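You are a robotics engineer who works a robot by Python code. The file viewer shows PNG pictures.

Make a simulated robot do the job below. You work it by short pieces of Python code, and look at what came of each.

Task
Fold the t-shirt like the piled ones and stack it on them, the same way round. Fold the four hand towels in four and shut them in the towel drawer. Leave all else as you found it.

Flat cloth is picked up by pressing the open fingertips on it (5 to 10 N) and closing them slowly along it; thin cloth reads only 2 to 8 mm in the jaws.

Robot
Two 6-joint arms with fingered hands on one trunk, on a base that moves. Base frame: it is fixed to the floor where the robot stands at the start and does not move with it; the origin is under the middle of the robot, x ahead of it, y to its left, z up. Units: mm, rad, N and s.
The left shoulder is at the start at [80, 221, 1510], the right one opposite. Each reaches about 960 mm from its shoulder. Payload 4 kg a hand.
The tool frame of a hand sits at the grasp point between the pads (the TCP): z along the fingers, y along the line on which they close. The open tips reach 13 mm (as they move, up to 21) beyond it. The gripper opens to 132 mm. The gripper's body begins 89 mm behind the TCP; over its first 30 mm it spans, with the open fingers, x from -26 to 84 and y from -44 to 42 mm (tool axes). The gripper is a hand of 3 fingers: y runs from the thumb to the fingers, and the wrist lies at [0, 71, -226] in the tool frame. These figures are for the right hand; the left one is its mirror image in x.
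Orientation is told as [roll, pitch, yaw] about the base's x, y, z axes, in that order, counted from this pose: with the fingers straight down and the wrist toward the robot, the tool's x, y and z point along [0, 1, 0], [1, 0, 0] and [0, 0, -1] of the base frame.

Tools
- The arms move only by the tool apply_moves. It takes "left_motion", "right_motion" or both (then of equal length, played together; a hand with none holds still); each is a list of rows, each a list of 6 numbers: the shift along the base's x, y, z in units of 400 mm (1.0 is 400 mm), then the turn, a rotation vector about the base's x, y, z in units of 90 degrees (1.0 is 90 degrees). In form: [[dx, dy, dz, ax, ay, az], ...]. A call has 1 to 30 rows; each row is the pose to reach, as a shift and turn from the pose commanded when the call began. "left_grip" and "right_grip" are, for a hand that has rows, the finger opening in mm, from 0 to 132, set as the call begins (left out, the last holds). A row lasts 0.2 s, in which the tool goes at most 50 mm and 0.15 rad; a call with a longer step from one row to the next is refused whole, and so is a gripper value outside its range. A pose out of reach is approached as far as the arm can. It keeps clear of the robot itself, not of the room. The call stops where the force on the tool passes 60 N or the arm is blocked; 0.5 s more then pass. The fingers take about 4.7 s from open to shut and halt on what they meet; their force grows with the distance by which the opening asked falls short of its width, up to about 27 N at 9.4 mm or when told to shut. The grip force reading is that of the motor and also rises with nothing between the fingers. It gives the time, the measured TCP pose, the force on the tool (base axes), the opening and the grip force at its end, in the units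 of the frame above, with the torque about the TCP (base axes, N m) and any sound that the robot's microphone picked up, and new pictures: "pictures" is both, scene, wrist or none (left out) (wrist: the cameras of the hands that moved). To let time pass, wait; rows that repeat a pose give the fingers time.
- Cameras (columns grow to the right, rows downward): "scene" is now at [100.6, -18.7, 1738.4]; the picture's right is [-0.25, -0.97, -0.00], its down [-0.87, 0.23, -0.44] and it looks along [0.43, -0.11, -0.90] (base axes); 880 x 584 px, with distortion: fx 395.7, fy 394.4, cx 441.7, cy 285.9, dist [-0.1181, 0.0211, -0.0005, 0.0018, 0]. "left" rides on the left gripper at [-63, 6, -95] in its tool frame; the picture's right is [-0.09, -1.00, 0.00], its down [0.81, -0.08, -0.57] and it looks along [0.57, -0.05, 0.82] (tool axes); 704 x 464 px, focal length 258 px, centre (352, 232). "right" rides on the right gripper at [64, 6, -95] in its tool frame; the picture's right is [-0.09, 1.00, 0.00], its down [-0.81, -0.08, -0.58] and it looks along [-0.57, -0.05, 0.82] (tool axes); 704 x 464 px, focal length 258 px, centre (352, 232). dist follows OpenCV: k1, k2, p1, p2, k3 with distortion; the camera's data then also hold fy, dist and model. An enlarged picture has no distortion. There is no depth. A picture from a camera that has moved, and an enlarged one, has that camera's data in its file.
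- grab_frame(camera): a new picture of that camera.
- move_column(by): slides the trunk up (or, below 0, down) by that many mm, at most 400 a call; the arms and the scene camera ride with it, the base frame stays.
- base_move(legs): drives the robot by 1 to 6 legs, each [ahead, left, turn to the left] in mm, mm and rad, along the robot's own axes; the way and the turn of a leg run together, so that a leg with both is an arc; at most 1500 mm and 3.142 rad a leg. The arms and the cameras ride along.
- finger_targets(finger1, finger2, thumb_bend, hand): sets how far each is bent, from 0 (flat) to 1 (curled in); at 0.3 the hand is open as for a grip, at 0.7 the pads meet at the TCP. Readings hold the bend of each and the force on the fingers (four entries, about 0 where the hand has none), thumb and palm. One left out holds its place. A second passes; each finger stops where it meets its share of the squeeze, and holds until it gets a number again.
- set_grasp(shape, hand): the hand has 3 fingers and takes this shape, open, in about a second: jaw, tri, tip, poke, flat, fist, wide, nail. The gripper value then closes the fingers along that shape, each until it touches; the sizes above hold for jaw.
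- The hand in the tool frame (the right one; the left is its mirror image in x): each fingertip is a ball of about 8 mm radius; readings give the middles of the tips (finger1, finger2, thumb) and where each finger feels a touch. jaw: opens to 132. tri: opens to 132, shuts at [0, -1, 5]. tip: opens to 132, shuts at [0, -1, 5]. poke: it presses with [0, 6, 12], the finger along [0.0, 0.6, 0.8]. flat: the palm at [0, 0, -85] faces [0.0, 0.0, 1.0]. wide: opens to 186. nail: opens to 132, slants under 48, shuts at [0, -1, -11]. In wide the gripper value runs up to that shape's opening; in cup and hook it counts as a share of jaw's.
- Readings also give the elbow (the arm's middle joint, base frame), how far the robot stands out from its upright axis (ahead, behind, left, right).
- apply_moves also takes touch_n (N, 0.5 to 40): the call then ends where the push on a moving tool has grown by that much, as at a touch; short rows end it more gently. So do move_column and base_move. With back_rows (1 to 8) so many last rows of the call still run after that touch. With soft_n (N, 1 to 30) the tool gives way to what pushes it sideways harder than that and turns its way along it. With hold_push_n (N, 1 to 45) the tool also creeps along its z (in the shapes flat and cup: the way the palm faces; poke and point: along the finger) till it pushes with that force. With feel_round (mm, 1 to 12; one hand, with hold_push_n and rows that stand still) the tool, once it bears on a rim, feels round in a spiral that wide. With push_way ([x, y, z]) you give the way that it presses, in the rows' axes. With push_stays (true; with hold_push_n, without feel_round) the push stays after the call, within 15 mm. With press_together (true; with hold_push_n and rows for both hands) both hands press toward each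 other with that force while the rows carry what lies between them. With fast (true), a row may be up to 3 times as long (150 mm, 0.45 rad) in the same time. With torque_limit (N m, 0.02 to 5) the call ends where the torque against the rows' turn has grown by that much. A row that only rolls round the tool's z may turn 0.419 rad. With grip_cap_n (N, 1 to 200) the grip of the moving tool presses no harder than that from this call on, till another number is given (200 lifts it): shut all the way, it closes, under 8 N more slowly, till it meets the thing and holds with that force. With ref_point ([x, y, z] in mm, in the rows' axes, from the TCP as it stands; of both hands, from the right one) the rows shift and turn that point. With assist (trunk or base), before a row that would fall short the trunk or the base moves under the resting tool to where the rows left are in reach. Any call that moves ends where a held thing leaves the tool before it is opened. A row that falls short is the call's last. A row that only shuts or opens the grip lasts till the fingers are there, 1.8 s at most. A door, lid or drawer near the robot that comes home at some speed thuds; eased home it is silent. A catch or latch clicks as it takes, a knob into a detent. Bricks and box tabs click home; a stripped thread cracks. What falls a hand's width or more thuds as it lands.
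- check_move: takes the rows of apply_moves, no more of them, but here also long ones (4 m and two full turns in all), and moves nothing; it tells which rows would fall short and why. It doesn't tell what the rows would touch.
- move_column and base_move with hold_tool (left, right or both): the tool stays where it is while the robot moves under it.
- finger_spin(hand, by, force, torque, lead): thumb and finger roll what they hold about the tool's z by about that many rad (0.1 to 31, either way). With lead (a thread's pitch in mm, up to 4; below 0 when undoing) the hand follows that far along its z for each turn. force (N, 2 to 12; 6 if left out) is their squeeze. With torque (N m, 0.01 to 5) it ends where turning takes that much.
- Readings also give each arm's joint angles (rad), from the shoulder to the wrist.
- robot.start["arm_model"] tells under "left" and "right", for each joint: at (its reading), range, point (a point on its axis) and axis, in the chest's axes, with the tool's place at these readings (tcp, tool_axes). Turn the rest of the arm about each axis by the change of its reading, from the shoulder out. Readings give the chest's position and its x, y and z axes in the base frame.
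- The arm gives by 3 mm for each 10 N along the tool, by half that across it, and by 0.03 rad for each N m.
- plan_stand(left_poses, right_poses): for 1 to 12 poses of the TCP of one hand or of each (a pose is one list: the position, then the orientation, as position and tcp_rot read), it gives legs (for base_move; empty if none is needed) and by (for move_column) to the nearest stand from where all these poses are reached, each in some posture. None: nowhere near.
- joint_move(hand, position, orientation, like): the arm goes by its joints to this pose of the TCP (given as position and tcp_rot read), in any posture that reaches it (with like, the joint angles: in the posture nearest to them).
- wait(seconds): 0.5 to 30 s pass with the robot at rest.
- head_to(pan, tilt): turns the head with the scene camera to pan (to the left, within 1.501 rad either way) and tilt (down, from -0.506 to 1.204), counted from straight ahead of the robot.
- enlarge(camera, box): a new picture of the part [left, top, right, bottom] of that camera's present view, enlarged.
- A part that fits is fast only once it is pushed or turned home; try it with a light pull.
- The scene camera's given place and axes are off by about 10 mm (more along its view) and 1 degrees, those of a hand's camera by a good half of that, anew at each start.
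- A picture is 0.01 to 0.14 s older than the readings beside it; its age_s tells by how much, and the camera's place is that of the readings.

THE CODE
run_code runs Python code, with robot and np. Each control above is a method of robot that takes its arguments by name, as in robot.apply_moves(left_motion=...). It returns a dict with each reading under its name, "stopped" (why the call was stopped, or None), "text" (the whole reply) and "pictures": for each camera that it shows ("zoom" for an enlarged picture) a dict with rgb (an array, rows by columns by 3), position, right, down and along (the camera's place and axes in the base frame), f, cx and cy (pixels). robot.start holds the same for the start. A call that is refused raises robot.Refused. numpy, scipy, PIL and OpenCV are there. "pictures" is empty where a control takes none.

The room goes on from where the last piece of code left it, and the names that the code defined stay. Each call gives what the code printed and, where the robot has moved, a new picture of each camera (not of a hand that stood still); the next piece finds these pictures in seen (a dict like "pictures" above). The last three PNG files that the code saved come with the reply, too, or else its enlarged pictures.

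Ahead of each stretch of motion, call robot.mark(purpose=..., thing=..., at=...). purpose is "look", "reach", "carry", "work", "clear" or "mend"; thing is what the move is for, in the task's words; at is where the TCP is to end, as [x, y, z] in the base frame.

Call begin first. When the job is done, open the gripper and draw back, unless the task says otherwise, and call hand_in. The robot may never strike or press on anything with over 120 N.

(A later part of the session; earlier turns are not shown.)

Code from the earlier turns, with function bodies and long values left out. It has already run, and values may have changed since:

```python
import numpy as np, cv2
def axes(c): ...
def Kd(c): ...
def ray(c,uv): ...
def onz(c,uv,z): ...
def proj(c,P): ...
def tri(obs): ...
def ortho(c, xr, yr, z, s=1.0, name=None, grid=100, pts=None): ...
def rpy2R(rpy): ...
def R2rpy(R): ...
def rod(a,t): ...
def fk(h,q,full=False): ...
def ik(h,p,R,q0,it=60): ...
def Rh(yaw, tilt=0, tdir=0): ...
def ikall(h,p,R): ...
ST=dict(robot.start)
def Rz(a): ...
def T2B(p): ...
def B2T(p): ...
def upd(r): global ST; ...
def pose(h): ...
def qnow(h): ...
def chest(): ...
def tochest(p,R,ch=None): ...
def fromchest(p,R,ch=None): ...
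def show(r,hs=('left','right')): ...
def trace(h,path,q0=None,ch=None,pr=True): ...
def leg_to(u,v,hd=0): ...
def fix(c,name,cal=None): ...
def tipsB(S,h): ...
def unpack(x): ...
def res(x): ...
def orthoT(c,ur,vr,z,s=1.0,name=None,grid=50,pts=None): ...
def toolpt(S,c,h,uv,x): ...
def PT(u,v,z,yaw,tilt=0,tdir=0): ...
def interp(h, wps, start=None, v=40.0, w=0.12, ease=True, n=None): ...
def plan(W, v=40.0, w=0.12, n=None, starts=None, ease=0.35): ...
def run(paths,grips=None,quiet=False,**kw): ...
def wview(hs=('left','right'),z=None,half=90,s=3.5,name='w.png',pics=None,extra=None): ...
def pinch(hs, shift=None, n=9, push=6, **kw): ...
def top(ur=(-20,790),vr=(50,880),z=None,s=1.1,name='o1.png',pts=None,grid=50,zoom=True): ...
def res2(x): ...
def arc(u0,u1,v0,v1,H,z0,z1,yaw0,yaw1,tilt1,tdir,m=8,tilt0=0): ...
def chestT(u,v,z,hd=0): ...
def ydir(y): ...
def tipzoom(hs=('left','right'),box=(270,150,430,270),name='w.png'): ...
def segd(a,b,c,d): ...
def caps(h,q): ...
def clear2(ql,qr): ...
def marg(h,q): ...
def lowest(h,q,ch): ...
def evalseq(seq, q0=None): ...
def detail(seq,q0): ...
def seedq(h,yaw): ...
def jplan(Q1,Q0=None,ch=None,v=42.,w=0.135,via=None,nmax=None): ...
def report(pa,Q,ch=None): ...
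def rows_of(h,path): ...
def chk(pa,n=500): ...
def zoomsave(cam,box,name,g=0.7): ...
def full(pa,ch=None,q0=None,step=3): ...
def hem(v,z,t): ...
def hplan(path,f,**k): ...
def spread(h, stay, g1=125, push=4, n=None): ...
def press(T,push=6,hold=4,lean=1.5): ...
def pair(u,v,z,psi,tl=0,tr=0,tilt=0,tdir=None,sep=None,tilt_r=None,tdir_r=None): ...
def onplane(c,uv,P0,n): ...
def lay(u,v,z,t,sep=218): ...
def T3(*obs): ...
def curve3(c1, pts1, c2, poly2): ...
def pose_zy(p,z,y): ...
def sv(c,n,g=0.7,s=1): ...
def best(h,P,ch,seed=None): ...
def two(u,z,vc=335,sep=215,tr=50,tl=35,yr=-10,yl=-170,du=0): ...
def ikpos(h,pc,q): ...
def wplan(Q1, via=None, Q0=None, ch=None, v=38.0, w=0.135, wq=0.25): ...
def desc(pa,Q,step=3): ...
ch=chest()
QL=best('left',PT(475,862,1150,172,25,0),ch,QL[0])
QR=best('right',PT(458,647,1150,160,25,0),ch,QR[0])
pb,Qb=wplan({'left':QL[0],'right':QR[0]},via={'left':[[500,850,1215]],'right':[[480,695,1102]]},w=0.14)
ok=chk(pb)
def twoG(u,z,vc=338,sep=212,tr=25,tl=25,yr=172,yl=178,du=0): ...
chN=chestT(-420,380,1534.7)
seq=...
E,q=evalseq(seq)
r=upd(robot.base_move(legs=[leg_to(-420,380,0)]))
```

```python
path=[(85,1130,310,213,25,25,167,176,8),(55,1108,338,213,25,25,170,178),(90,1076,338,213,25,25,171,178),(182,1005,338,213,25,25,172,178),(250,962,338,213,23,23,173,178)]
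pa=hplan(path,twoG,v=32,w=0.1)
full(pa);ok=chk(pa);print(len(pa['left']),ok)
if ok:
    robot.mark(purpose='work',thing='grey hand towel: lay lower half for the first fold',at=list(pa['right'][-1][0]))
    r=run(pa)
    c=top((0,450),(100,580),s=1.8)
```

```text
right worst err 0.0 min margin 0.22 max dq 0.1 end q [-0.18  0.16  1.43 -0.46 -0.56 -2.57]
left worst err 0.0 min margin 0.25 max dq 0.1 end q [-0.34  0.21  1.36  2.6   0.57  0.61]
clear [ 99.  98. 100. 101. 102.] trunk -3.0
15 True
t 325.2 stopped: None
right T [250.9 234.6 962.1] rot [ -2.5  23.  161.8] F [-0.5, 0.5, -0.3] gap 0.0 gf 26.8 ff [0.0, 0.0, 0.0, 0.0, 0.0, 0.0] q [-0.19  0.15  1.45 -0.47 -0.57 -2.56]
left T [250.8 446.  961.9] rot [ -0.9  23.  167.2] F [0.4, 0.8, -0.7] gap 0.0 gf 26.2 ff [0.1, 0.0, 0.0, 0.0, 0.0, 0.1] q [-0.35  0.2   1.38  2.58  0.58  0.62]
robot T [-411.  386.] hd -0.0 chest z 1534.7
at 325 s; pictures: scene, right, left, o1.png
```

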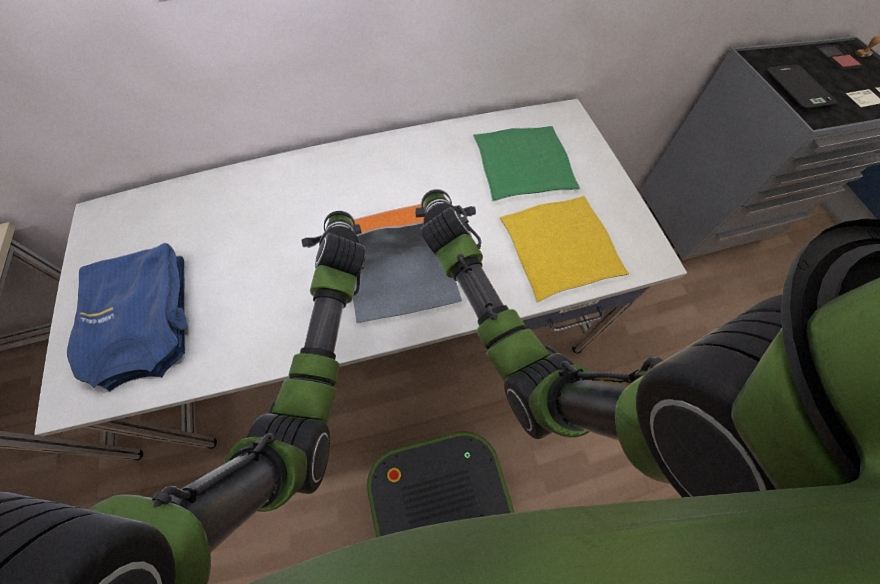

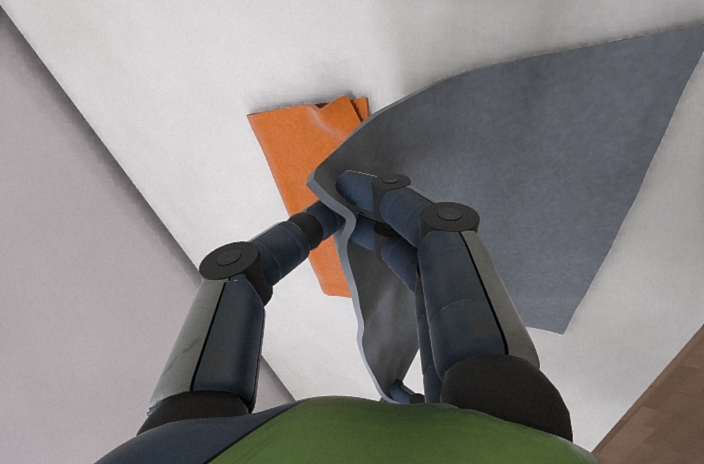

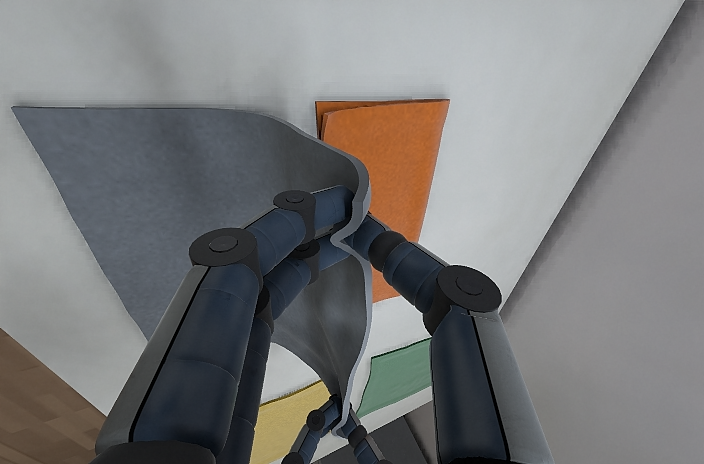

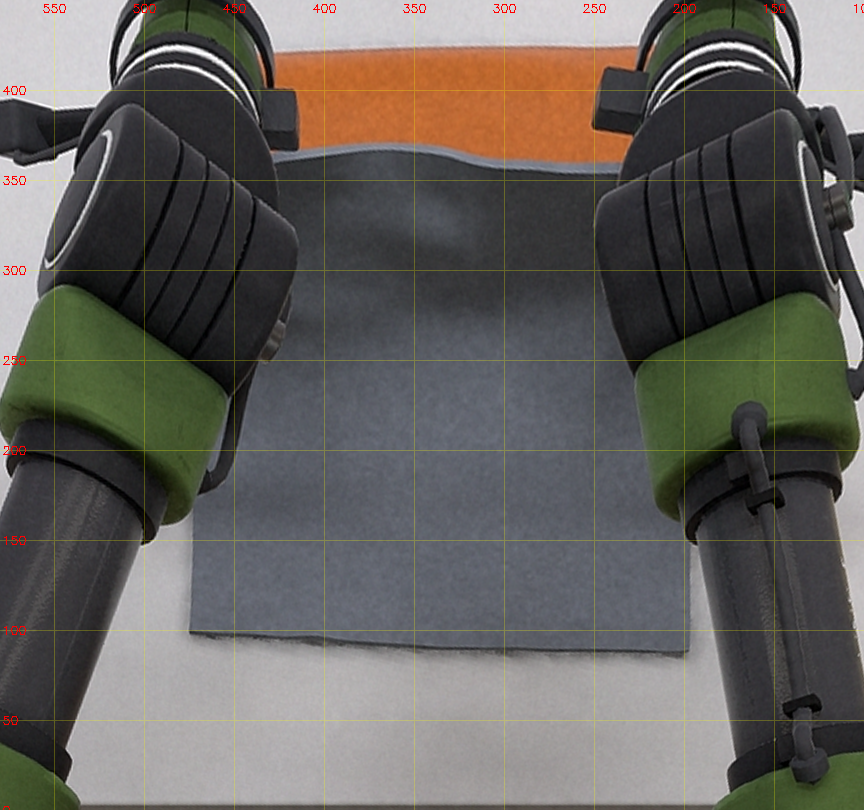

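```python
path=[(228,948,337,215,23,23,174,178,3),(172,906,336,216,25,25,176,179,7),(122,858,336,217,27,27,177,179,10),(107,847,336,217,27,27,177,179,11)]
pa=hplan(path,twoG,v=24,w=0.1)
full(pa);ok=chk(pa);print(len(pa['left']),ok)
if ok:
    robot.mark(purpose='work',thing='grey hand towel: fold in half',at=list(pa['right'][-1][0]))
    r=run(pa)
    c=top((0,320),(140,540),s=2.2)
```

```text
right worst err 0.2 min margin 0.41 max dq 0.16 end q [-0.24 -0.19  1.44 -1.22 -0.27 -1.8 ]
left worst err 0.1 min margin 0.3 max dq 0.13 end q [-0.52 -0.08  1.33  1.84  0.49  1.48]
clear [103. 108. 110. 111.] trunk -0.0
10 True
t 328.5 stopped: None
right T [101.1 227.2 847.1] rot [ -2.   26.7 165.8] F [0.0, 1.9, -0.1] gap 0.0 gf 26.8 ff [0.0, 0.1, 0.0, 0.0, 0.0, 0.1] q [-0.24 -0.2   1.45 -1.18 -0.27 -1.83]
left T [111.8 444.4 847.3] rot [  0.   27.  168.2] F [0.5, -0.7, -0.2] gap 0.0 gf 27.2 ff [0.0, 0.1, 0.0, 0.0, 0.1, 0.0] q [-0.51 -0.09  1.34  1.84  0.48  1.48]
robot T [-411.  386.] hd -0.0 chest z 1534.7
at 328 s; pictures: scene, right, left, o1.png
```

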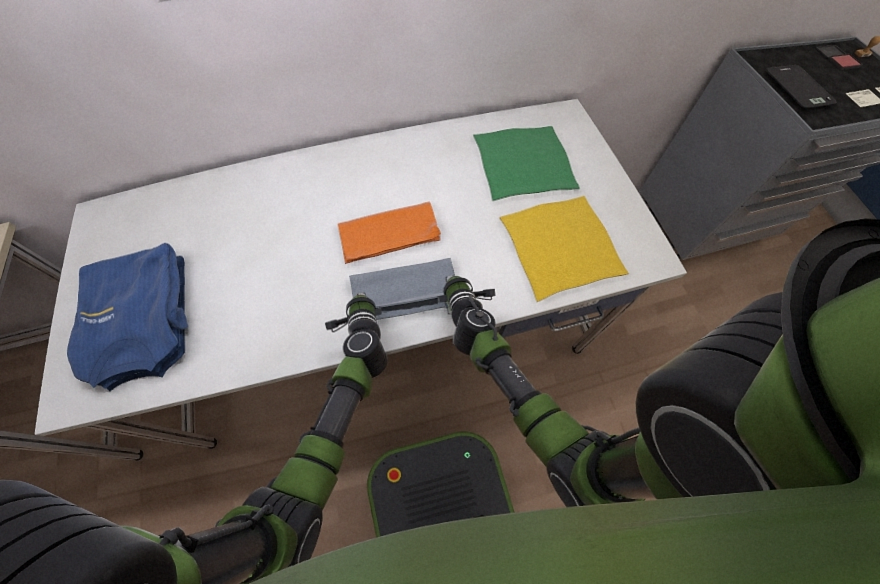

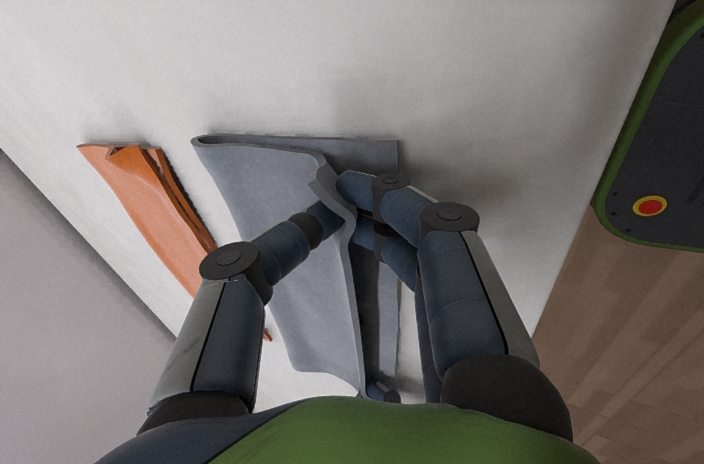

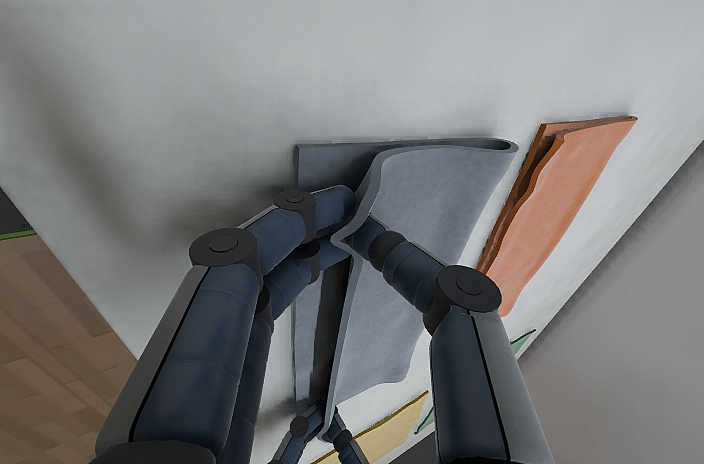

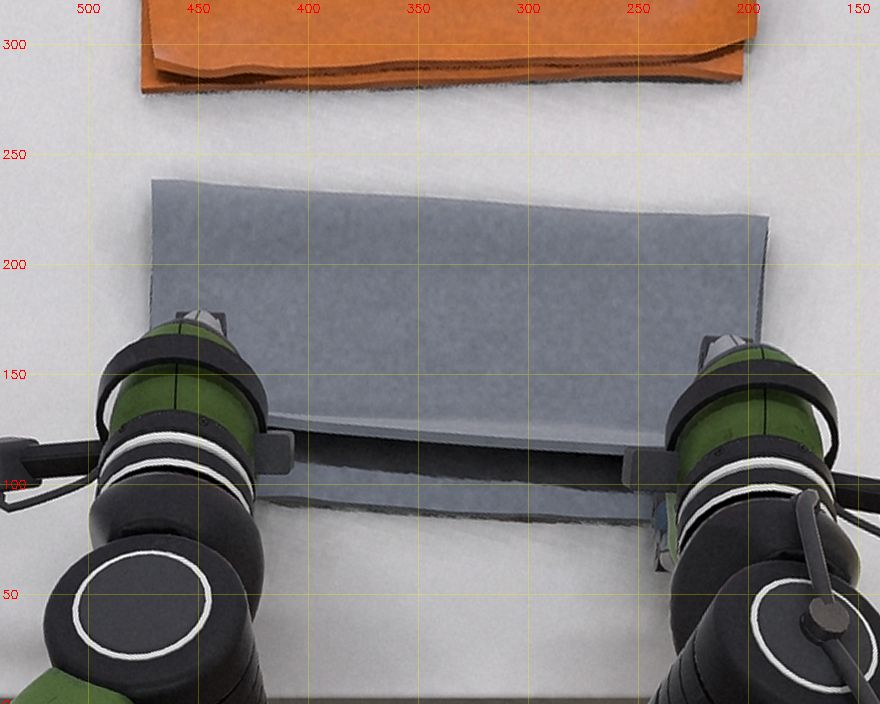

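```python
zd0=zoomsave('scene',(490,265,660,365),'a.png',0.55)
c=top((-10,720),(-340,80),s=1.3,name='o2.png')
```

```text
at 328 s; pictures: a.png, o2.png
```

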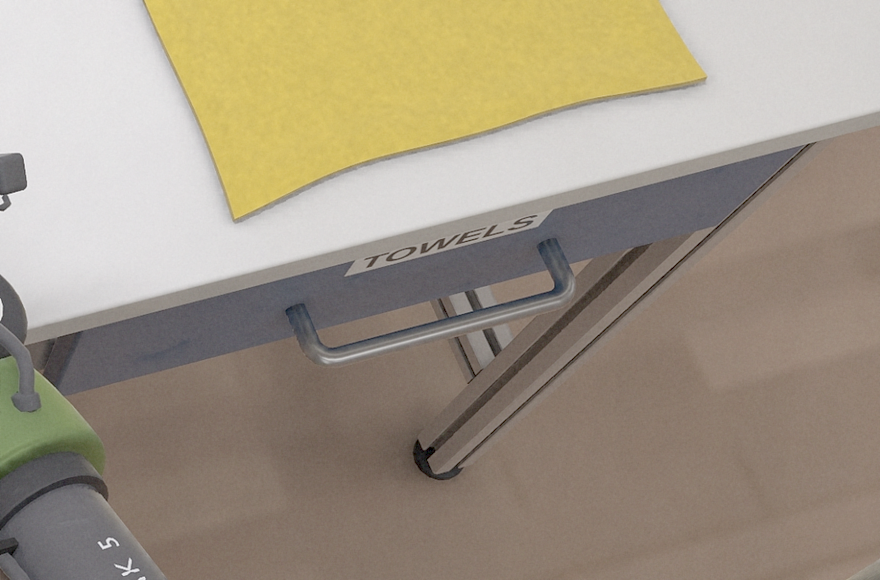

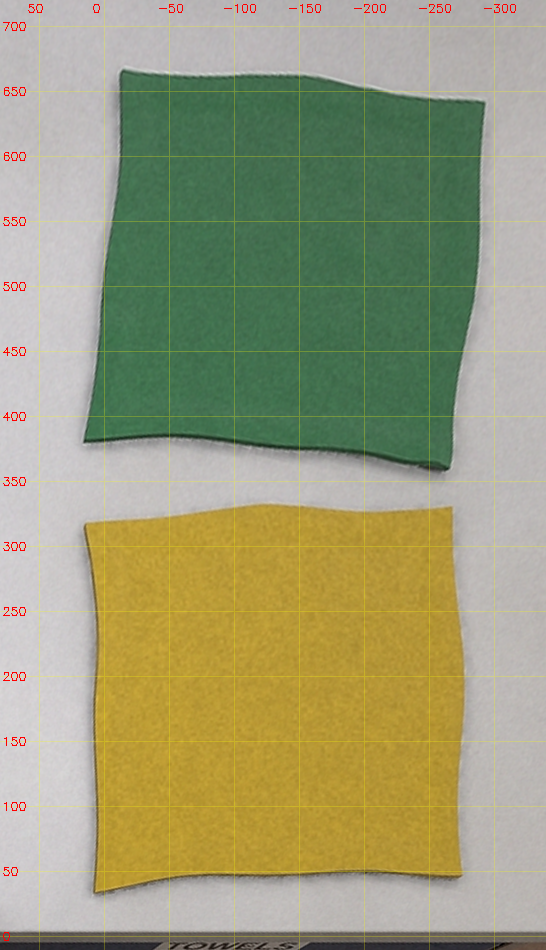

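```python
def twoC(u,z,vc,sep=190,tilt=0,psi=0,lean=1.5):
    # psi: turn of the line between the hands (deg, ccw); fingers toward the robot
    d=np.array([-np.sin(np.radians(psi)),np.cos(np.radians(psi))])*sep/2;y=180+psi
    return {'left':PT(u+d[0],vc+d[1],z,y,tilt-lean,psi),'right':PT(u-d[0],vc-d[1],z,y,tilt-lean,psi)}
qA={'left':np.array([-0.4,0.0,1.4,2.7,0.9,0.5]),'right':np.array([-0.3,0,1.4,-0.4,-0.9,-2.6])}
qB={'left':np.array([-0.4,0.0,1.4,-0.4,-0.9,-2.6]),'right':np.array([-0.3,0,1.4,-0.4,-0.9,-2.6])}
for nm,q0 in (('A',qA),('B',qB)):
    chN=chestT(-400,-130,1534.7)
    seq=[(chN,twoC(*a)) for a in [(186,920,-130,190,0,1.5),(186,836,-130,190,0,1.5),(200,975,-130,190,8,1),(130,900,-130,190,18),(48,846,-130,190,27)]]
    E,q=evalseq(seq,q0);print(nm,'yellow\n',E.round(2))
    for st in [(-200,-100,1450),(-230,-100,1410),(-170,-90,1490)]:
        chN=chestT(*st)
        seq=[(chN,twoC(*a)) for a in [(515,920,-138,190,0,-5.5),(515,836,-138,190,0,-5.5),(500,985,-135,190,8,-3),(375,965,-130,190,10,0),(222,846,-130,190,27)]]
        E,q=evalseq(seq,q0);print(nm,'green',st,'\n',E.round(2))
```

```text
A yellow
 [[  14.03    0.     86.05   75.04 1040.63]
 [   0.      0.02   86.08   89.62  956.53]
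 [   2.11    0.     86.09   63.51 1091.01]
 [   0.01    0.27   86.07   12.8  1005.53]
 [   0.      0.31   86.04   13.04  938.08]]
A green (-200, -100, 1450) 
 [[  44.84    0.     85.82  174.91 1040.69]
 [  22.29    0.     85.96  187.86  956.63]
 [  26.45    0.     86.01  144.4  1071.85]
 [   0.01    0.03   86.09   50.3  1026.28]
 [   0.16    0.35   86.05   12.3   938.12]]
A green (-230, -100, 1410) 
 [[  48.65    0.     85.69  202.59 1040.63]
 [  21.91   -0.14   86.13  211.29  956.63]
 [ 555.48   -0.24  160.65  174.8  1055.81]
 [1172.31   -0.32  335.93   77.7   996.6 ]
 [1181.02   -0.32  335.17    6.03  938.18]]
A green (-170, -90, 1490) 
 [[  35.5     0.     85.89  149.19 1040.67]
 [   2.68    0.     86.08  167.49  956.62]
 [  15.43    0.     86.06  115.69 1085.8 ]
 [   0.      0.08   86.08   27.84 1055.56]
 [   0.01    0.31   86.04   19.06  938.08]]
B yellow
 [[   0.      0.16   86.14   75.02 1040.53]
 [   0.      0.24   86.14   89.59  956.53]
 [   0.02    0.18   86.15   63.47 1090.91]
 [   0.01    0.42   86.15   12.8  1005.53]
 [   0.      0.31   86.14   13.04  938.08]]
B green (-200, -100, 1450) 
 [[   0.17    0.07   86.22  174.91 1040.54]
 [   0.01    0.06   86.15  187.86  956.54]
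 [   0.04    0.11   86.15  144.4  1071.85]
 [   0.01    0.1    86.14   50.3  1026.28]
 [   0.16    0.35   86.11   12.3   938.12]]
B green (-230, -100, 1410) 
 [[   0.04    0.05   86.15  202.59 1040.55]
 [   0.63   -0.15   86.27  211.29  956.63]
 [  81.9     0.     84.73  174.8  1055.81]
 [ 103.27    0.     83.35   77.7   996.6 ]
 [ 236.07    0.     57.55    6.03  938.18]]
B green (-170, -90, 1490) 
 [[   0.07    0.12   86.17  149.19 1040.53]
 [   0.03    0.03   86.15  167.49  956.55]
 [   0.09    0.11   86.16  115.69 1085.8 ]
 [   0.      0.12   86.14   27.84 1055.56]
 [   0.01    0.31   86.14   19.06  938.08]]
at 328 s; pictures: none, as the robot has not moved
```

```python
def twoC(u,z,vc,sep=190,tilt=0,psi=0,toe=6,lean=1.5):
    d=np.array([-np.sin(np.radians(psi)),np.cos(np.radians(psi))])*sep/2;y=180+psi
    return {'left':PT(u+d[0],vc+d[1],z,y+toe,tilt-lean,psi),'right':PT(u-d[0],vc-d[1],z,y-toe,tilt-lean,psi)}
for st in [(-380,-60,1534.7),(-380,-90,1534.7),(-350,-70,1534.7)]:
    seq=[(chestT(*st),twoC(*a)) for a in [(186,900,-130,190,0,1.5),(186,836,-130,190,0,1.5),(200,975,-130,190,8,1),(130,900,-130,190,18,0,3),(48,846,-130,190,27,0,2)]]
    E,q=evalseq(seq,qA);print('yellow',st,'\n',E.round(2))
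for st in [(-130,-40,1490),(-130,-10,1490),(-100,-30,1534),(-150,-20,1450)]:
    seq=[(chestT(*st),twoC(*a)) for a in [(515,900,-138,190,0,-5.5,8),(515,836,-138,190,0,-5.5,8),(500,985,-135,190,10,-3),(375,965,-130,190,15,0),(222,846,-130,190,27,0,2)]]
    E,q=evalseq(seq,qA);print('green',st,'\n',E.round(2))
```

```text
yellow (-380, -60, 1534.7) 
 [[   0.      0.14   71.29   64.99 1020.53]
 [   0.19    0.19   71.36   76.01  956.67]
 [   0.03    0.14   71.3    51.61 1090.93]
 [   0.01    0.33   78.67   -1.01 1005.54]
 [   0.13    0.1    81.1    -0.57  938.12]]
yellow (-380, -90, 1534.7) 
 [[   0.      0.11   71.29   64.51 1020.53]
 [   0.15    0.18   71.34   75.47  956.65]
 [   0.02    0.15   71.29   51.41 1090.93]
 [   0.01    0.4    78.66    3.5  1005.54]
 [   0.01    0.23   81.1    10.32  938.09]]
yellow (-350, -70, 1534.7) 
 [[   0.      0.15   71.29   44.1  1020.53]
 [   0.12    0.21   71.33   52.82  956.63]
 [   0.01    0.18   71.29   32.97 1090.19]
 [   0.01    0.37   78.66   -4.72 1005.54]
 [   0.1     0.19   81.11   12.09  938.09]]
green (-130, -40, 1490) 
 [[   0.1     0.08   66.43  118.55 1020.58]
 [   0.12    0.18   66.41  127.71  956.53]
 [   0.08    0.14   71.31   82.93 1072.19]
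 [   0.01    0.16   71.29   -2.16 1051.89]
 [   0.08    0.13   81.09    9.04  938.09]]
green (-130, -10, 1490) 
 [[   0.05    0.12   66.41  121.79 1020.53]
 [   0.12    0.11   66.44  130.96  956.58]
 [   0.07    0.07   71.32   85.83 1071.84]
 [   0.01    0.04   71.29   -6.03 1052.03]
 [   0.15   -0.08   81.33  -20.4   938.09]]
green (-100, -30, 1534) 
 [[   0.07    0.14   66.41   97.65 1020.57]
 [   0.17    0.12   66.46  112.87  956.6 ]
 [   0.12    0.15   71.32   57.58 1095.25]
 [   0.      0.17   71.29  -13.99 1074.19]
 [   0.01    0.11   81.12   16.09  938.09]]
green (-150, -20, 1450) 
 [[   0.07    0.08   66.43  137.5  1020.53]
 [   0.09    0.15   66.4   141.07  956.53]
 [   0.04    0.08   71.3   106.82 1044.23]
 [   0.01    0.05   71.29    9.14 1018.6 ]
 [   0.07    0.07   81.2   -15.33  938.09]]
at 328 s; pictures: none, as the robot has not moved
```

```python
robot.mark(purpose='clear',thing='grey hand towel',at=list(T2B([135,241,915])))
pa=hplan([(102,851,336,217,27,27,177,179,11)],twoG,n=3)
W=[twoG(62,857,336,219,27,27,177,179,11),twoG(55,890,336,210,20,20,176,182,6),twoC(135,915,336,190,0,1.5)]
pb=plan({h:[w_[h] for w_ in W] for h in pa},v=34,w=0.1,starts={h:pa[h][-1] for h in pa})
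pa={h:pa[h]+pb[h] for h in pa}
full(pa);ok=chk(pa);print(len(pa['left']),ok)
if ok:
    r=run(pa,{'left':40,'right':40},quiet=True)
    robot.mark(purpose='reach',thing='yellow hand towel',at=list(T2B([186,-225,915])))
    r=upd(robot.base_move(legs=[leg_to(-360,-80,0)]));show(r)
    c=top((-10,450),(-340,520),s=1.1)
```

```text
right worst err 0.1 min margin 0.2 max dq 0.39 end q [-0.2   0.09  1.52 -0.21 -0.97 -2.81]
left worst err 0.1 min margin 0.12 max dq 0.26 end q [-0.43  0.17  1.43  2.74  1.04  0.67]
clear [113. 114.  94.  75.] trunk -4.0
11 True
t 334.3 stopped: None
left T [182.8 -31.  914.6] rot [ -0.1  -1.5 177. ] F [-0.3, -0.1, -0.5] gap 40.5 gf 0.1 ff [0.1, 0.0, 0.0, 0.0, 0.0, 0.1] q [-0.43  0.16  1.45  2.74  1.04  0.66]
right T [ 188.9 -222.   915.3] rot [  0.3  -1.3 165.2] F [0.2, -0.6, 0.0] gap 40.6 gf 0.0 ff [0.0, 0.0, 0.0, 0.1, 0.1, 0.0] q [-0.21  0.08  1.54 -0.22 -0.97 -2.8 ]
robot T [-362.  -81.] hd -0.0 chest z 1534.7
at 334 s; pictures: scene, right, left, o1.png
```

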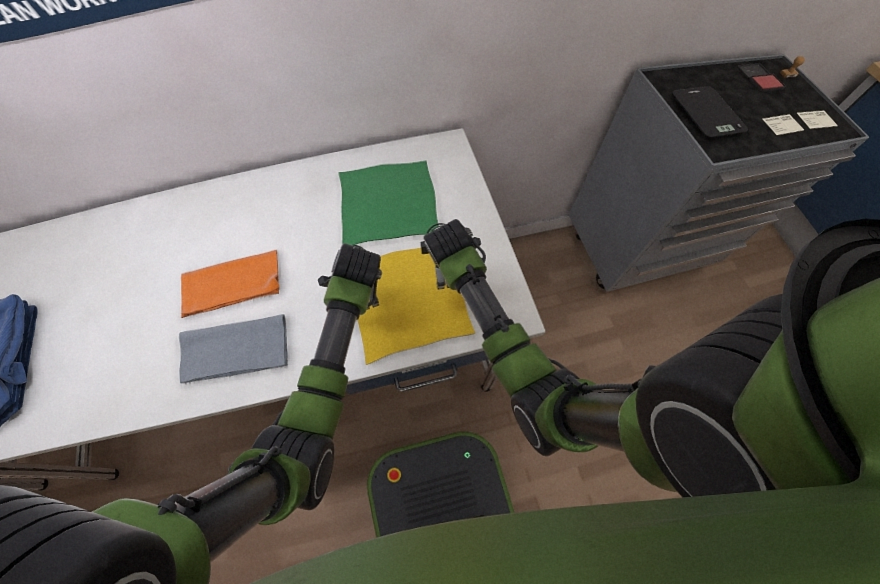

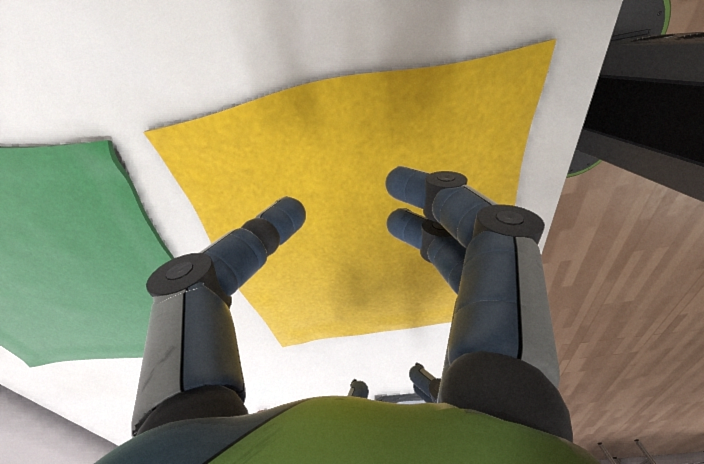

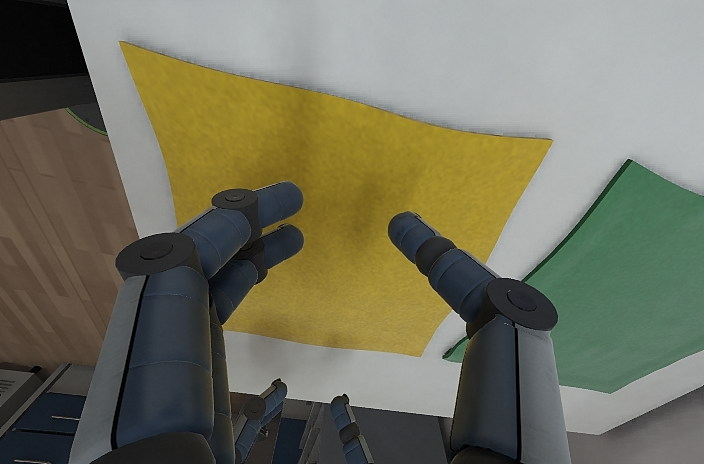

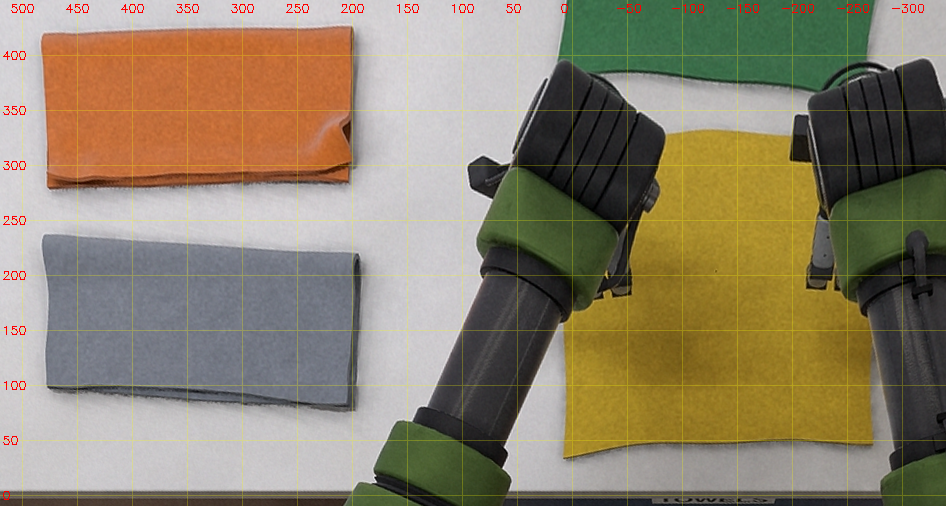

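```python
cl=fix(seen['left'],'left');cr=fix(seen['right'],'right')
print('L',[B2T(onz(cl,np.array(p,float),823))[0].round().tolist() for p in [(120,42),(552,141),(420,355)]])
print('R',[B2T(onz(cr,np.array(p,float),823))[0].round().tolist() for p in [(554,40),(145,131),(283,346)]])
zd1=zoomsave('scene',(330,335,510,425),'a.png',0.55)
```

```text
L [[33.0, 8.0, 823.0], [318.0, 15.0, 823.0], [328.0, -264.0, 823.0]]
R [[51.0, -271.0, 823.0], [329.0, -264.0, 823.0], [317.0, 15.0, 823.0]]
at 334 s; pictures: a.png
```

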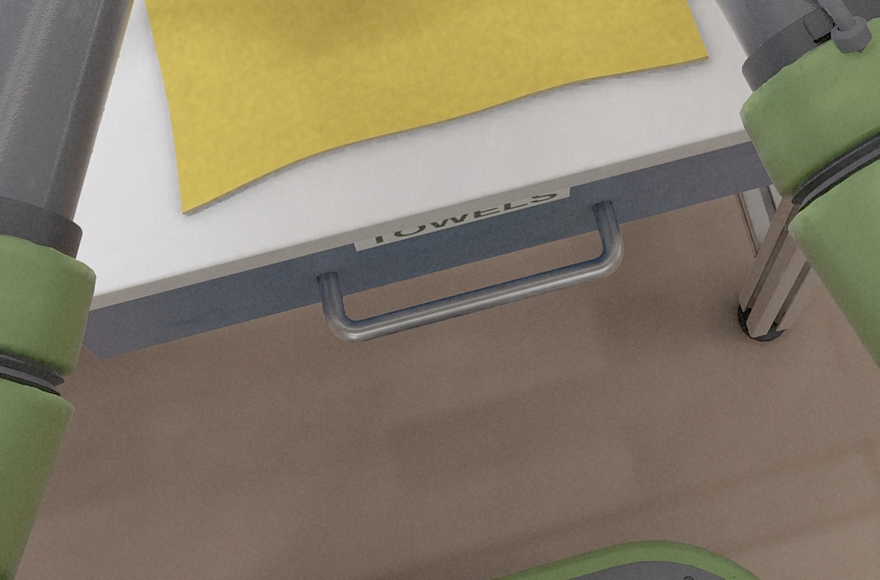

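```python
print('post L',T3((zd0,(295,310)),(zd1,(327,277))),'post R',T3((zd0,(548,243)),(zd1,(603,205))))
print('bend L',T3((zd0,(322,355)),(zd1,(347,331))),'bend R',T3((zd0,(566,293)),(zd1,(611,265))))
print('front BL',T3((zd0,(50,398)),(zd1,(101,358))))
robot.mark(purpose='reach',thing='yellow hand towel, centre line',at=list(T2B([187,-225,836])))
Tg={'left':(181,-36,840,186.5),'right':(188,-225,840,175.5)}
pa=plan({h:[PT(u,v,z+6,y,1.5,y)] for h,(u,v,z,y) in Tg.items()},v=30,w=0.1)
r=run(pa,quiet=True)
r=press(Tg,push=6.5,hold=4)
tipzoom()
```

```text
post L (array([ 12.7, -50.4, 702.6]), array([0.5, 0.5])) post R (array([  12.8, -210.9,  704.1]), array([0.2, 0.2]))
bend L (array([-18.4, -54.9, 702.8]), array([1.3, 1.4])) bend R (array([ -20.9, -205.7,  707. ]), array([1.5, 1.6]))
front BL (array([ 16.5,  89.5, 638.9]), array([0.6, 0.7]))
t 338.2 stopped: None
left T [182.  -36.3 837.6] rot [  0.2  -1.3 175.6] F [-1.0, 1.1, 7.7] gap 39.6 gf 0.0 ff [0.1, 0.1, 0.0, 0.0, 0.0, 0.0] q [-0.43  0.2   1.15  2.68  0.8   0.76]
right T [ 189.1 -225.   836.4] rot [  0.2  -1.3 164.6] F [-1.5, -0.6, 7.8] gap 39.5 gf 0.1 ff [0.1, 0.0, 0.0, 0.0, 0.1, 0.0] q [-0.2   0.13  1.24 -0.27 -0.74 -2.72]
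robot T [-362.  -82.] hd -0.0 chest z 1534.8
at 338 s; pictures: scene, right, left, w.png
```

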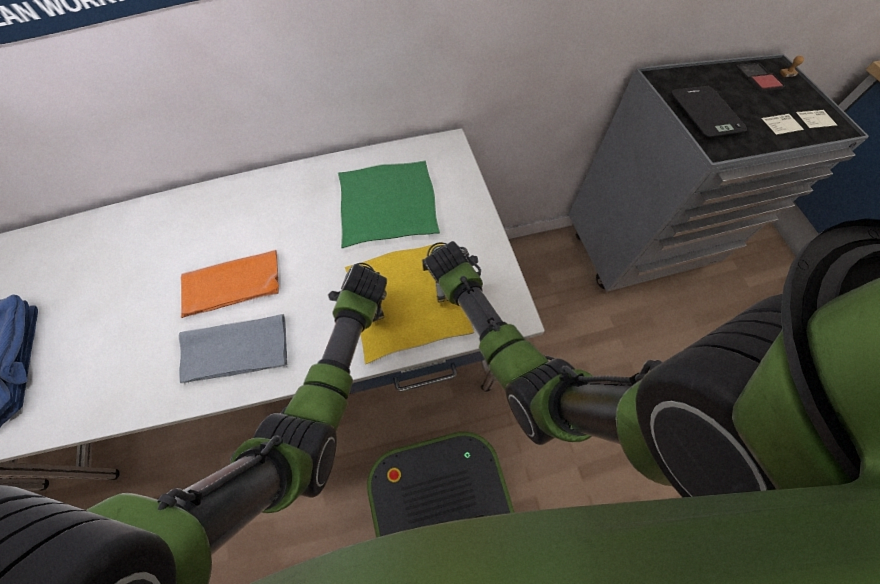

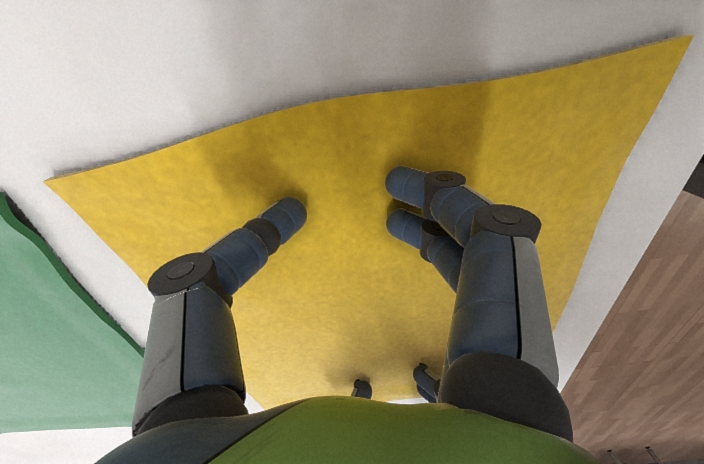

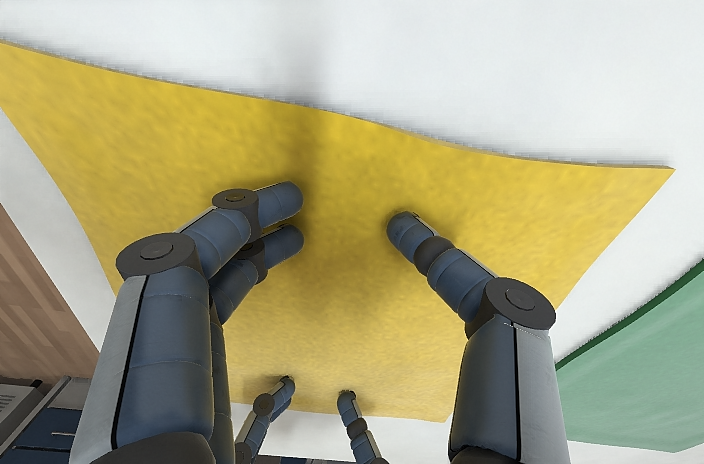

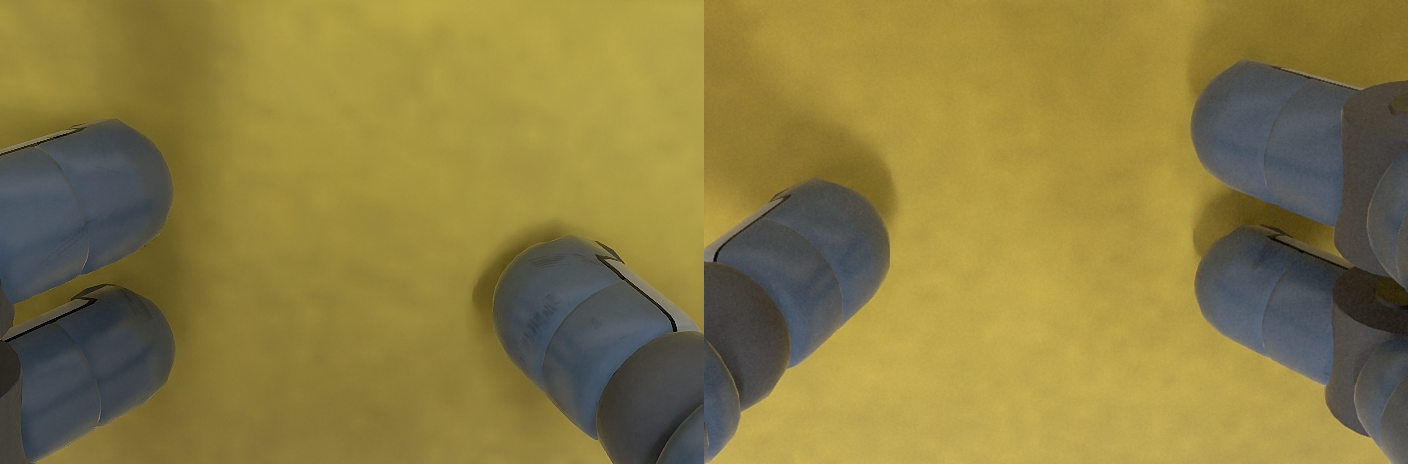

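```python
for h in ('left','right'):
    p,R=pose(h);print(h,'torque tool',(R.T@np.array(ST[h+'_ft_torque'])).round(3),B2T(tipsB(ST,h)).round(1).tolist())
r=pinch(('left','right'),n=9,push=6.5)
tipzoom(box=(230,110,470,290))
```

```text
left torque tool [ 0.161  0.009 -0.039] [[153.1, -26.9, 833.1], [155.2, -51.0, 833.6], [208.6, -33.2, 833.4]]
right torque tool [-0.01   0.075  0.032] [[160.0, -233.9, 831.0], [162.0, -210.7, 831.9], [217.8, -227.1, 831.6]]
t 342.1 stopped: None
left T [181.8 -37.2 839. ] rot [  0.3  -1.5 175.5] F [-1.4, -1.0, 5.9] gap 1.6 gf 26.9 ff [0.0, 0.1, 0.0, 0.1, 0.0, 0.1] q [-0.43  0.2   1.16  2.69  0.81  0.76]
right T [ 189.  -224.2  837.1] rot [  0.1  -1.3 164.7] F [0.0, 0.6, 6.4] gap 2.4 gf 26.5 ff [0.1, 0.0, 0.0, 0.0, 0.1, 0.0] q [-0.2   0.13  1.25 -0.27 -0.74 -2.72]
robot T [-362.  -82.] hd -0.0 chest z 1534.8
at 342 s; pictures: scene, right, left, w.png
```

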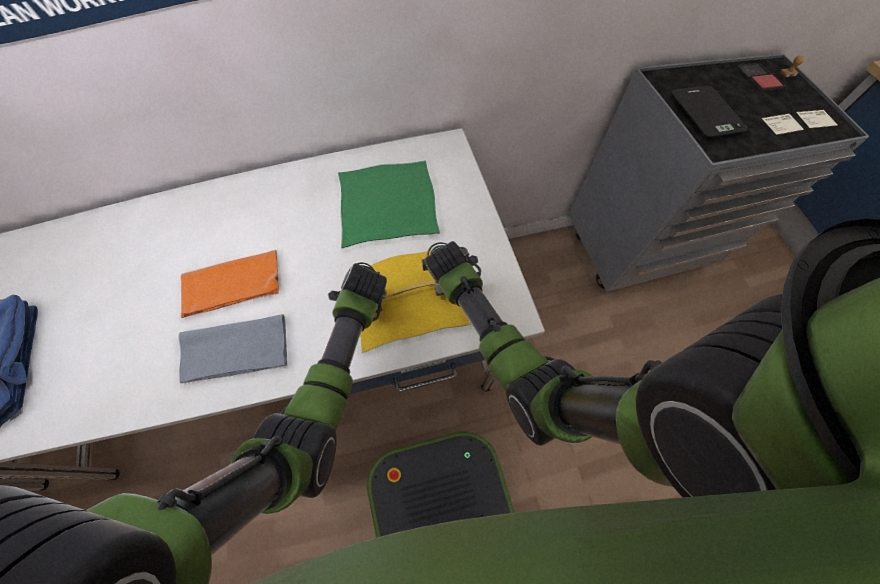

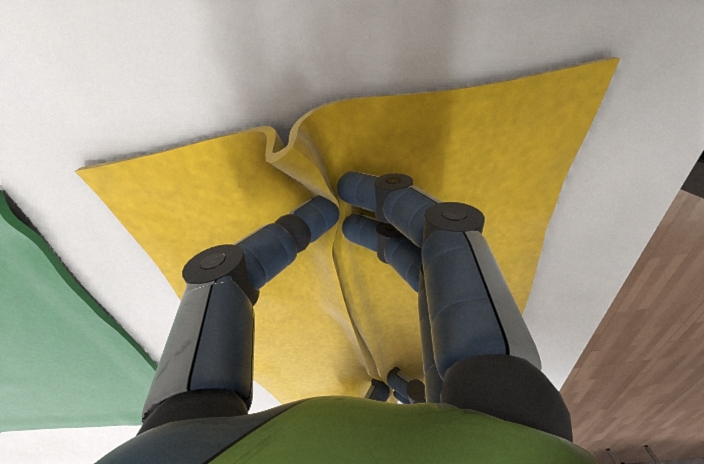

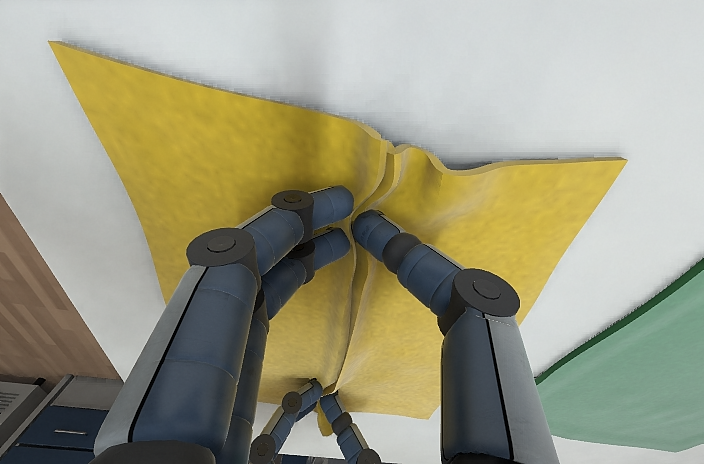

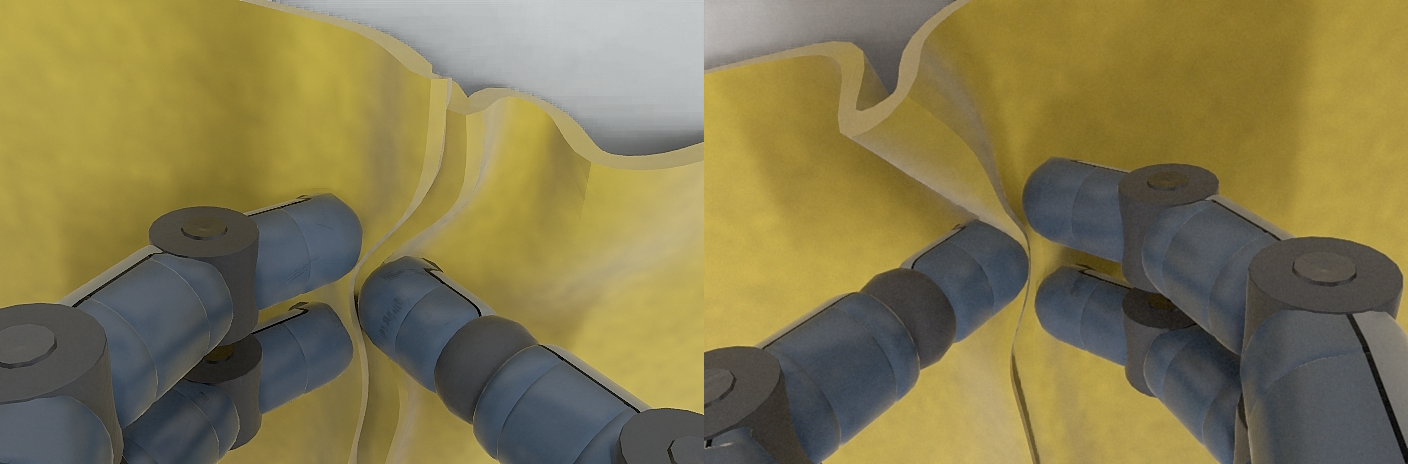

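```python
path=[(186,865,-131,188,0,2,6),(192,925,-131,188,3,1.5,6),(198,982,-131,189,8,1,5)]
pa=hplan(path,twoC,v=26,w=0.1);full(pa)
robot.mark(purpose='work',thing='yellow hand towel: fold in half',at=list(pa['right'][-1][0]))
r=run(pa)
zs=zoomsave('scene',(330,220,510,340),'a.png')
```

```text
left worst err 0.0 min margin 0.15 max dq 0.09 end q [-0.45  0.12  1.64  2.71  1.08  0.62]
right worst err 0.0 min margin 0.18 max dq 0.09 end q [-0.2   0.04  1.74 -0.23 -1.   -2.82]
clear [70. 69. 73.] trunk 39.0
t 344.1 stopped: None
left T [195.8 -36.3 978.7] rot [  0.4   6.3 175.4] F [-0.6, -2.7, -0.7] gap 0.9 gf 26.7 ff [0.0, 0.0, 0.1, 0.0, 0.0, 0.1] q [-0.45  0.12  1.65  2.7   1.08  0.63]
right T [ 199.  -225.7  978.8] rot [ -0.6   6.1 165.3] F [0.5, 2.9, -0.8] gap 2.4 gf 27.3 ff [0.0, 0.0, 0.0, 0.0, 0.0, 0.0] q [-0.21  0.04  1.75 -0.23 -1.01 -2.82]
robot T [-362.  -82.] hd -0.0 chest z 1534.7
at 344 s; pictures: scene, right, left, a.png
```

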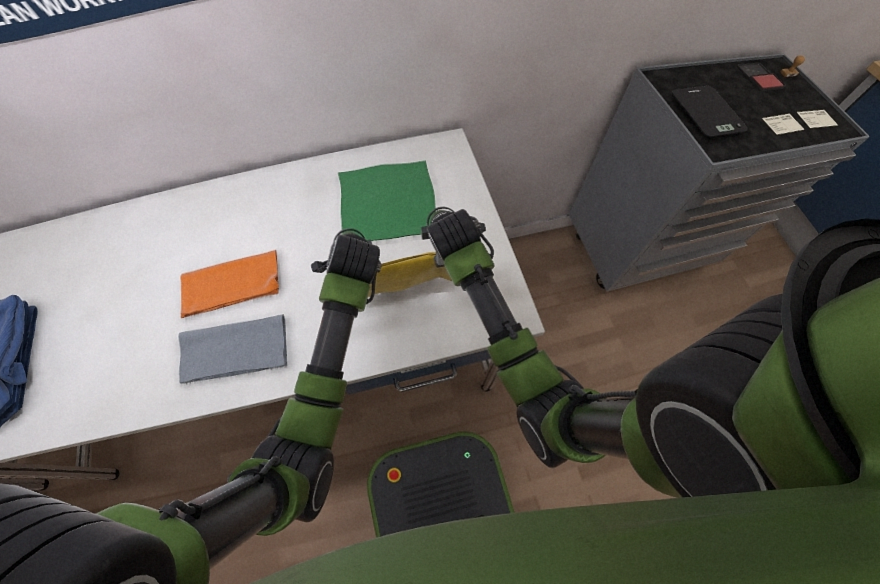

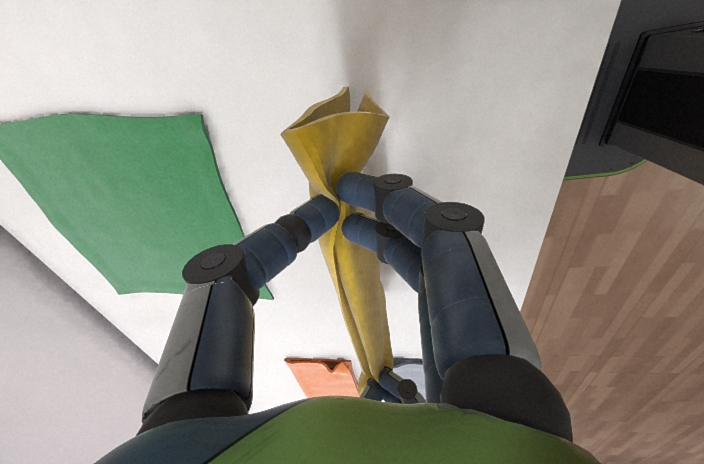

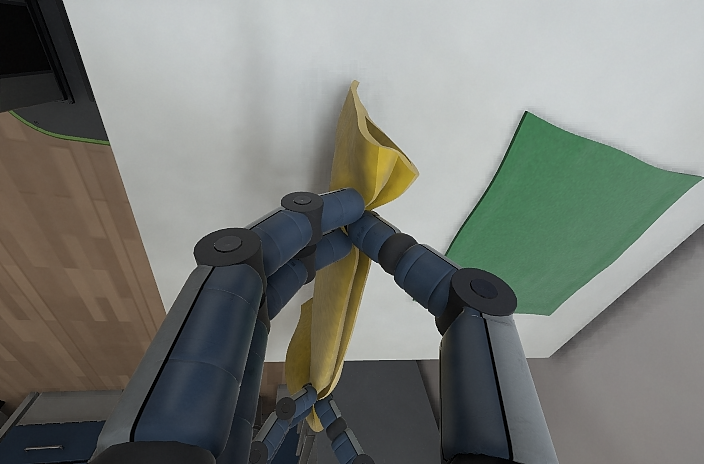

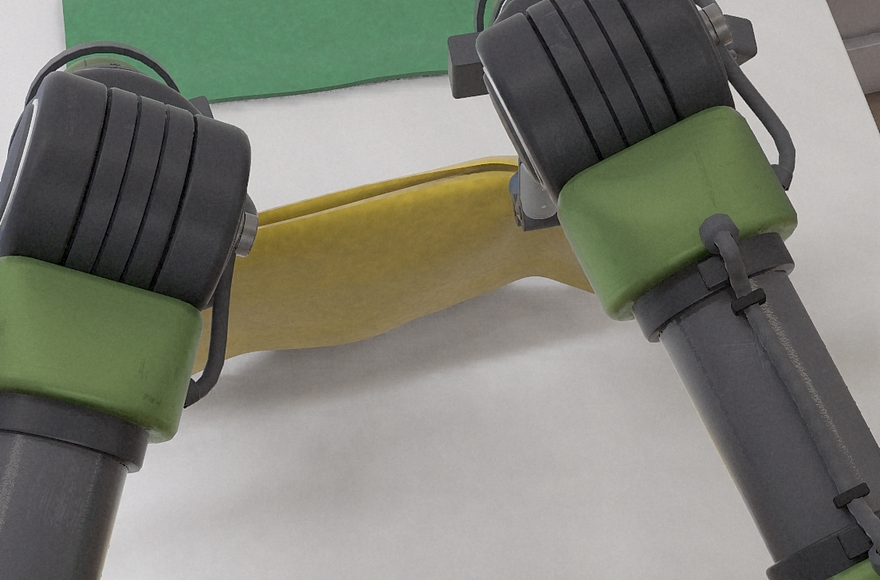

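```python
path=[(182,950,-131,186,11,0.5,4),(115,895,-131,186,19,0,3),(62,856,-131,186,25,0,2),(44,847,-131,186,27,0,2)]
pa=hplan(path,twoC,v=24,w=0.1);full(pa);ok=chk(pa)
if ok:
    r=run(pa)
    c=top((-10,280),(-320,60),s=2.2)
```

```text
left worst err 0.0 min margin 0.18 max dq 0.14 end q [-0.83 -0.28  1.53  1.86  0.79  1.62]
right worst err 0.1 min margin 0.2 max dq 0.2 end q [-0.45 -0.43  1.63 -1.34 -0.44 -1.6 ]
clear [72. 72. 75. 77.] trunk -2.0
t 349.0 stopped: None
left T [ 44.6 -37.4 847.6] rot [  0.9  25.6 171.4] F [1.2, -0.6, 0.0] gap 0.3 gf 27.2 ff [0.1, 0.0, 0.0, 0.0, 0.0, 0.0] q [-0.82 -0.28  1.54  1.86  0.79  1.62]
right T [  43.3 -224.6  846.6] rot [ -0.7  25.6 167.4] F [0.3, 1.8, 0.1] gap 2.5 gf 26.6 ff [0.1, 0.1, 0.1, 0.0, 0.0, 0.0] q [-0.46 -0.43  1.63 -1.35 -0.45 -1.59]
robot T [-362.  -82.] hd -0.0 chest z 1534.7
at 349 s; pictures: scene, right, left, o1.png
```

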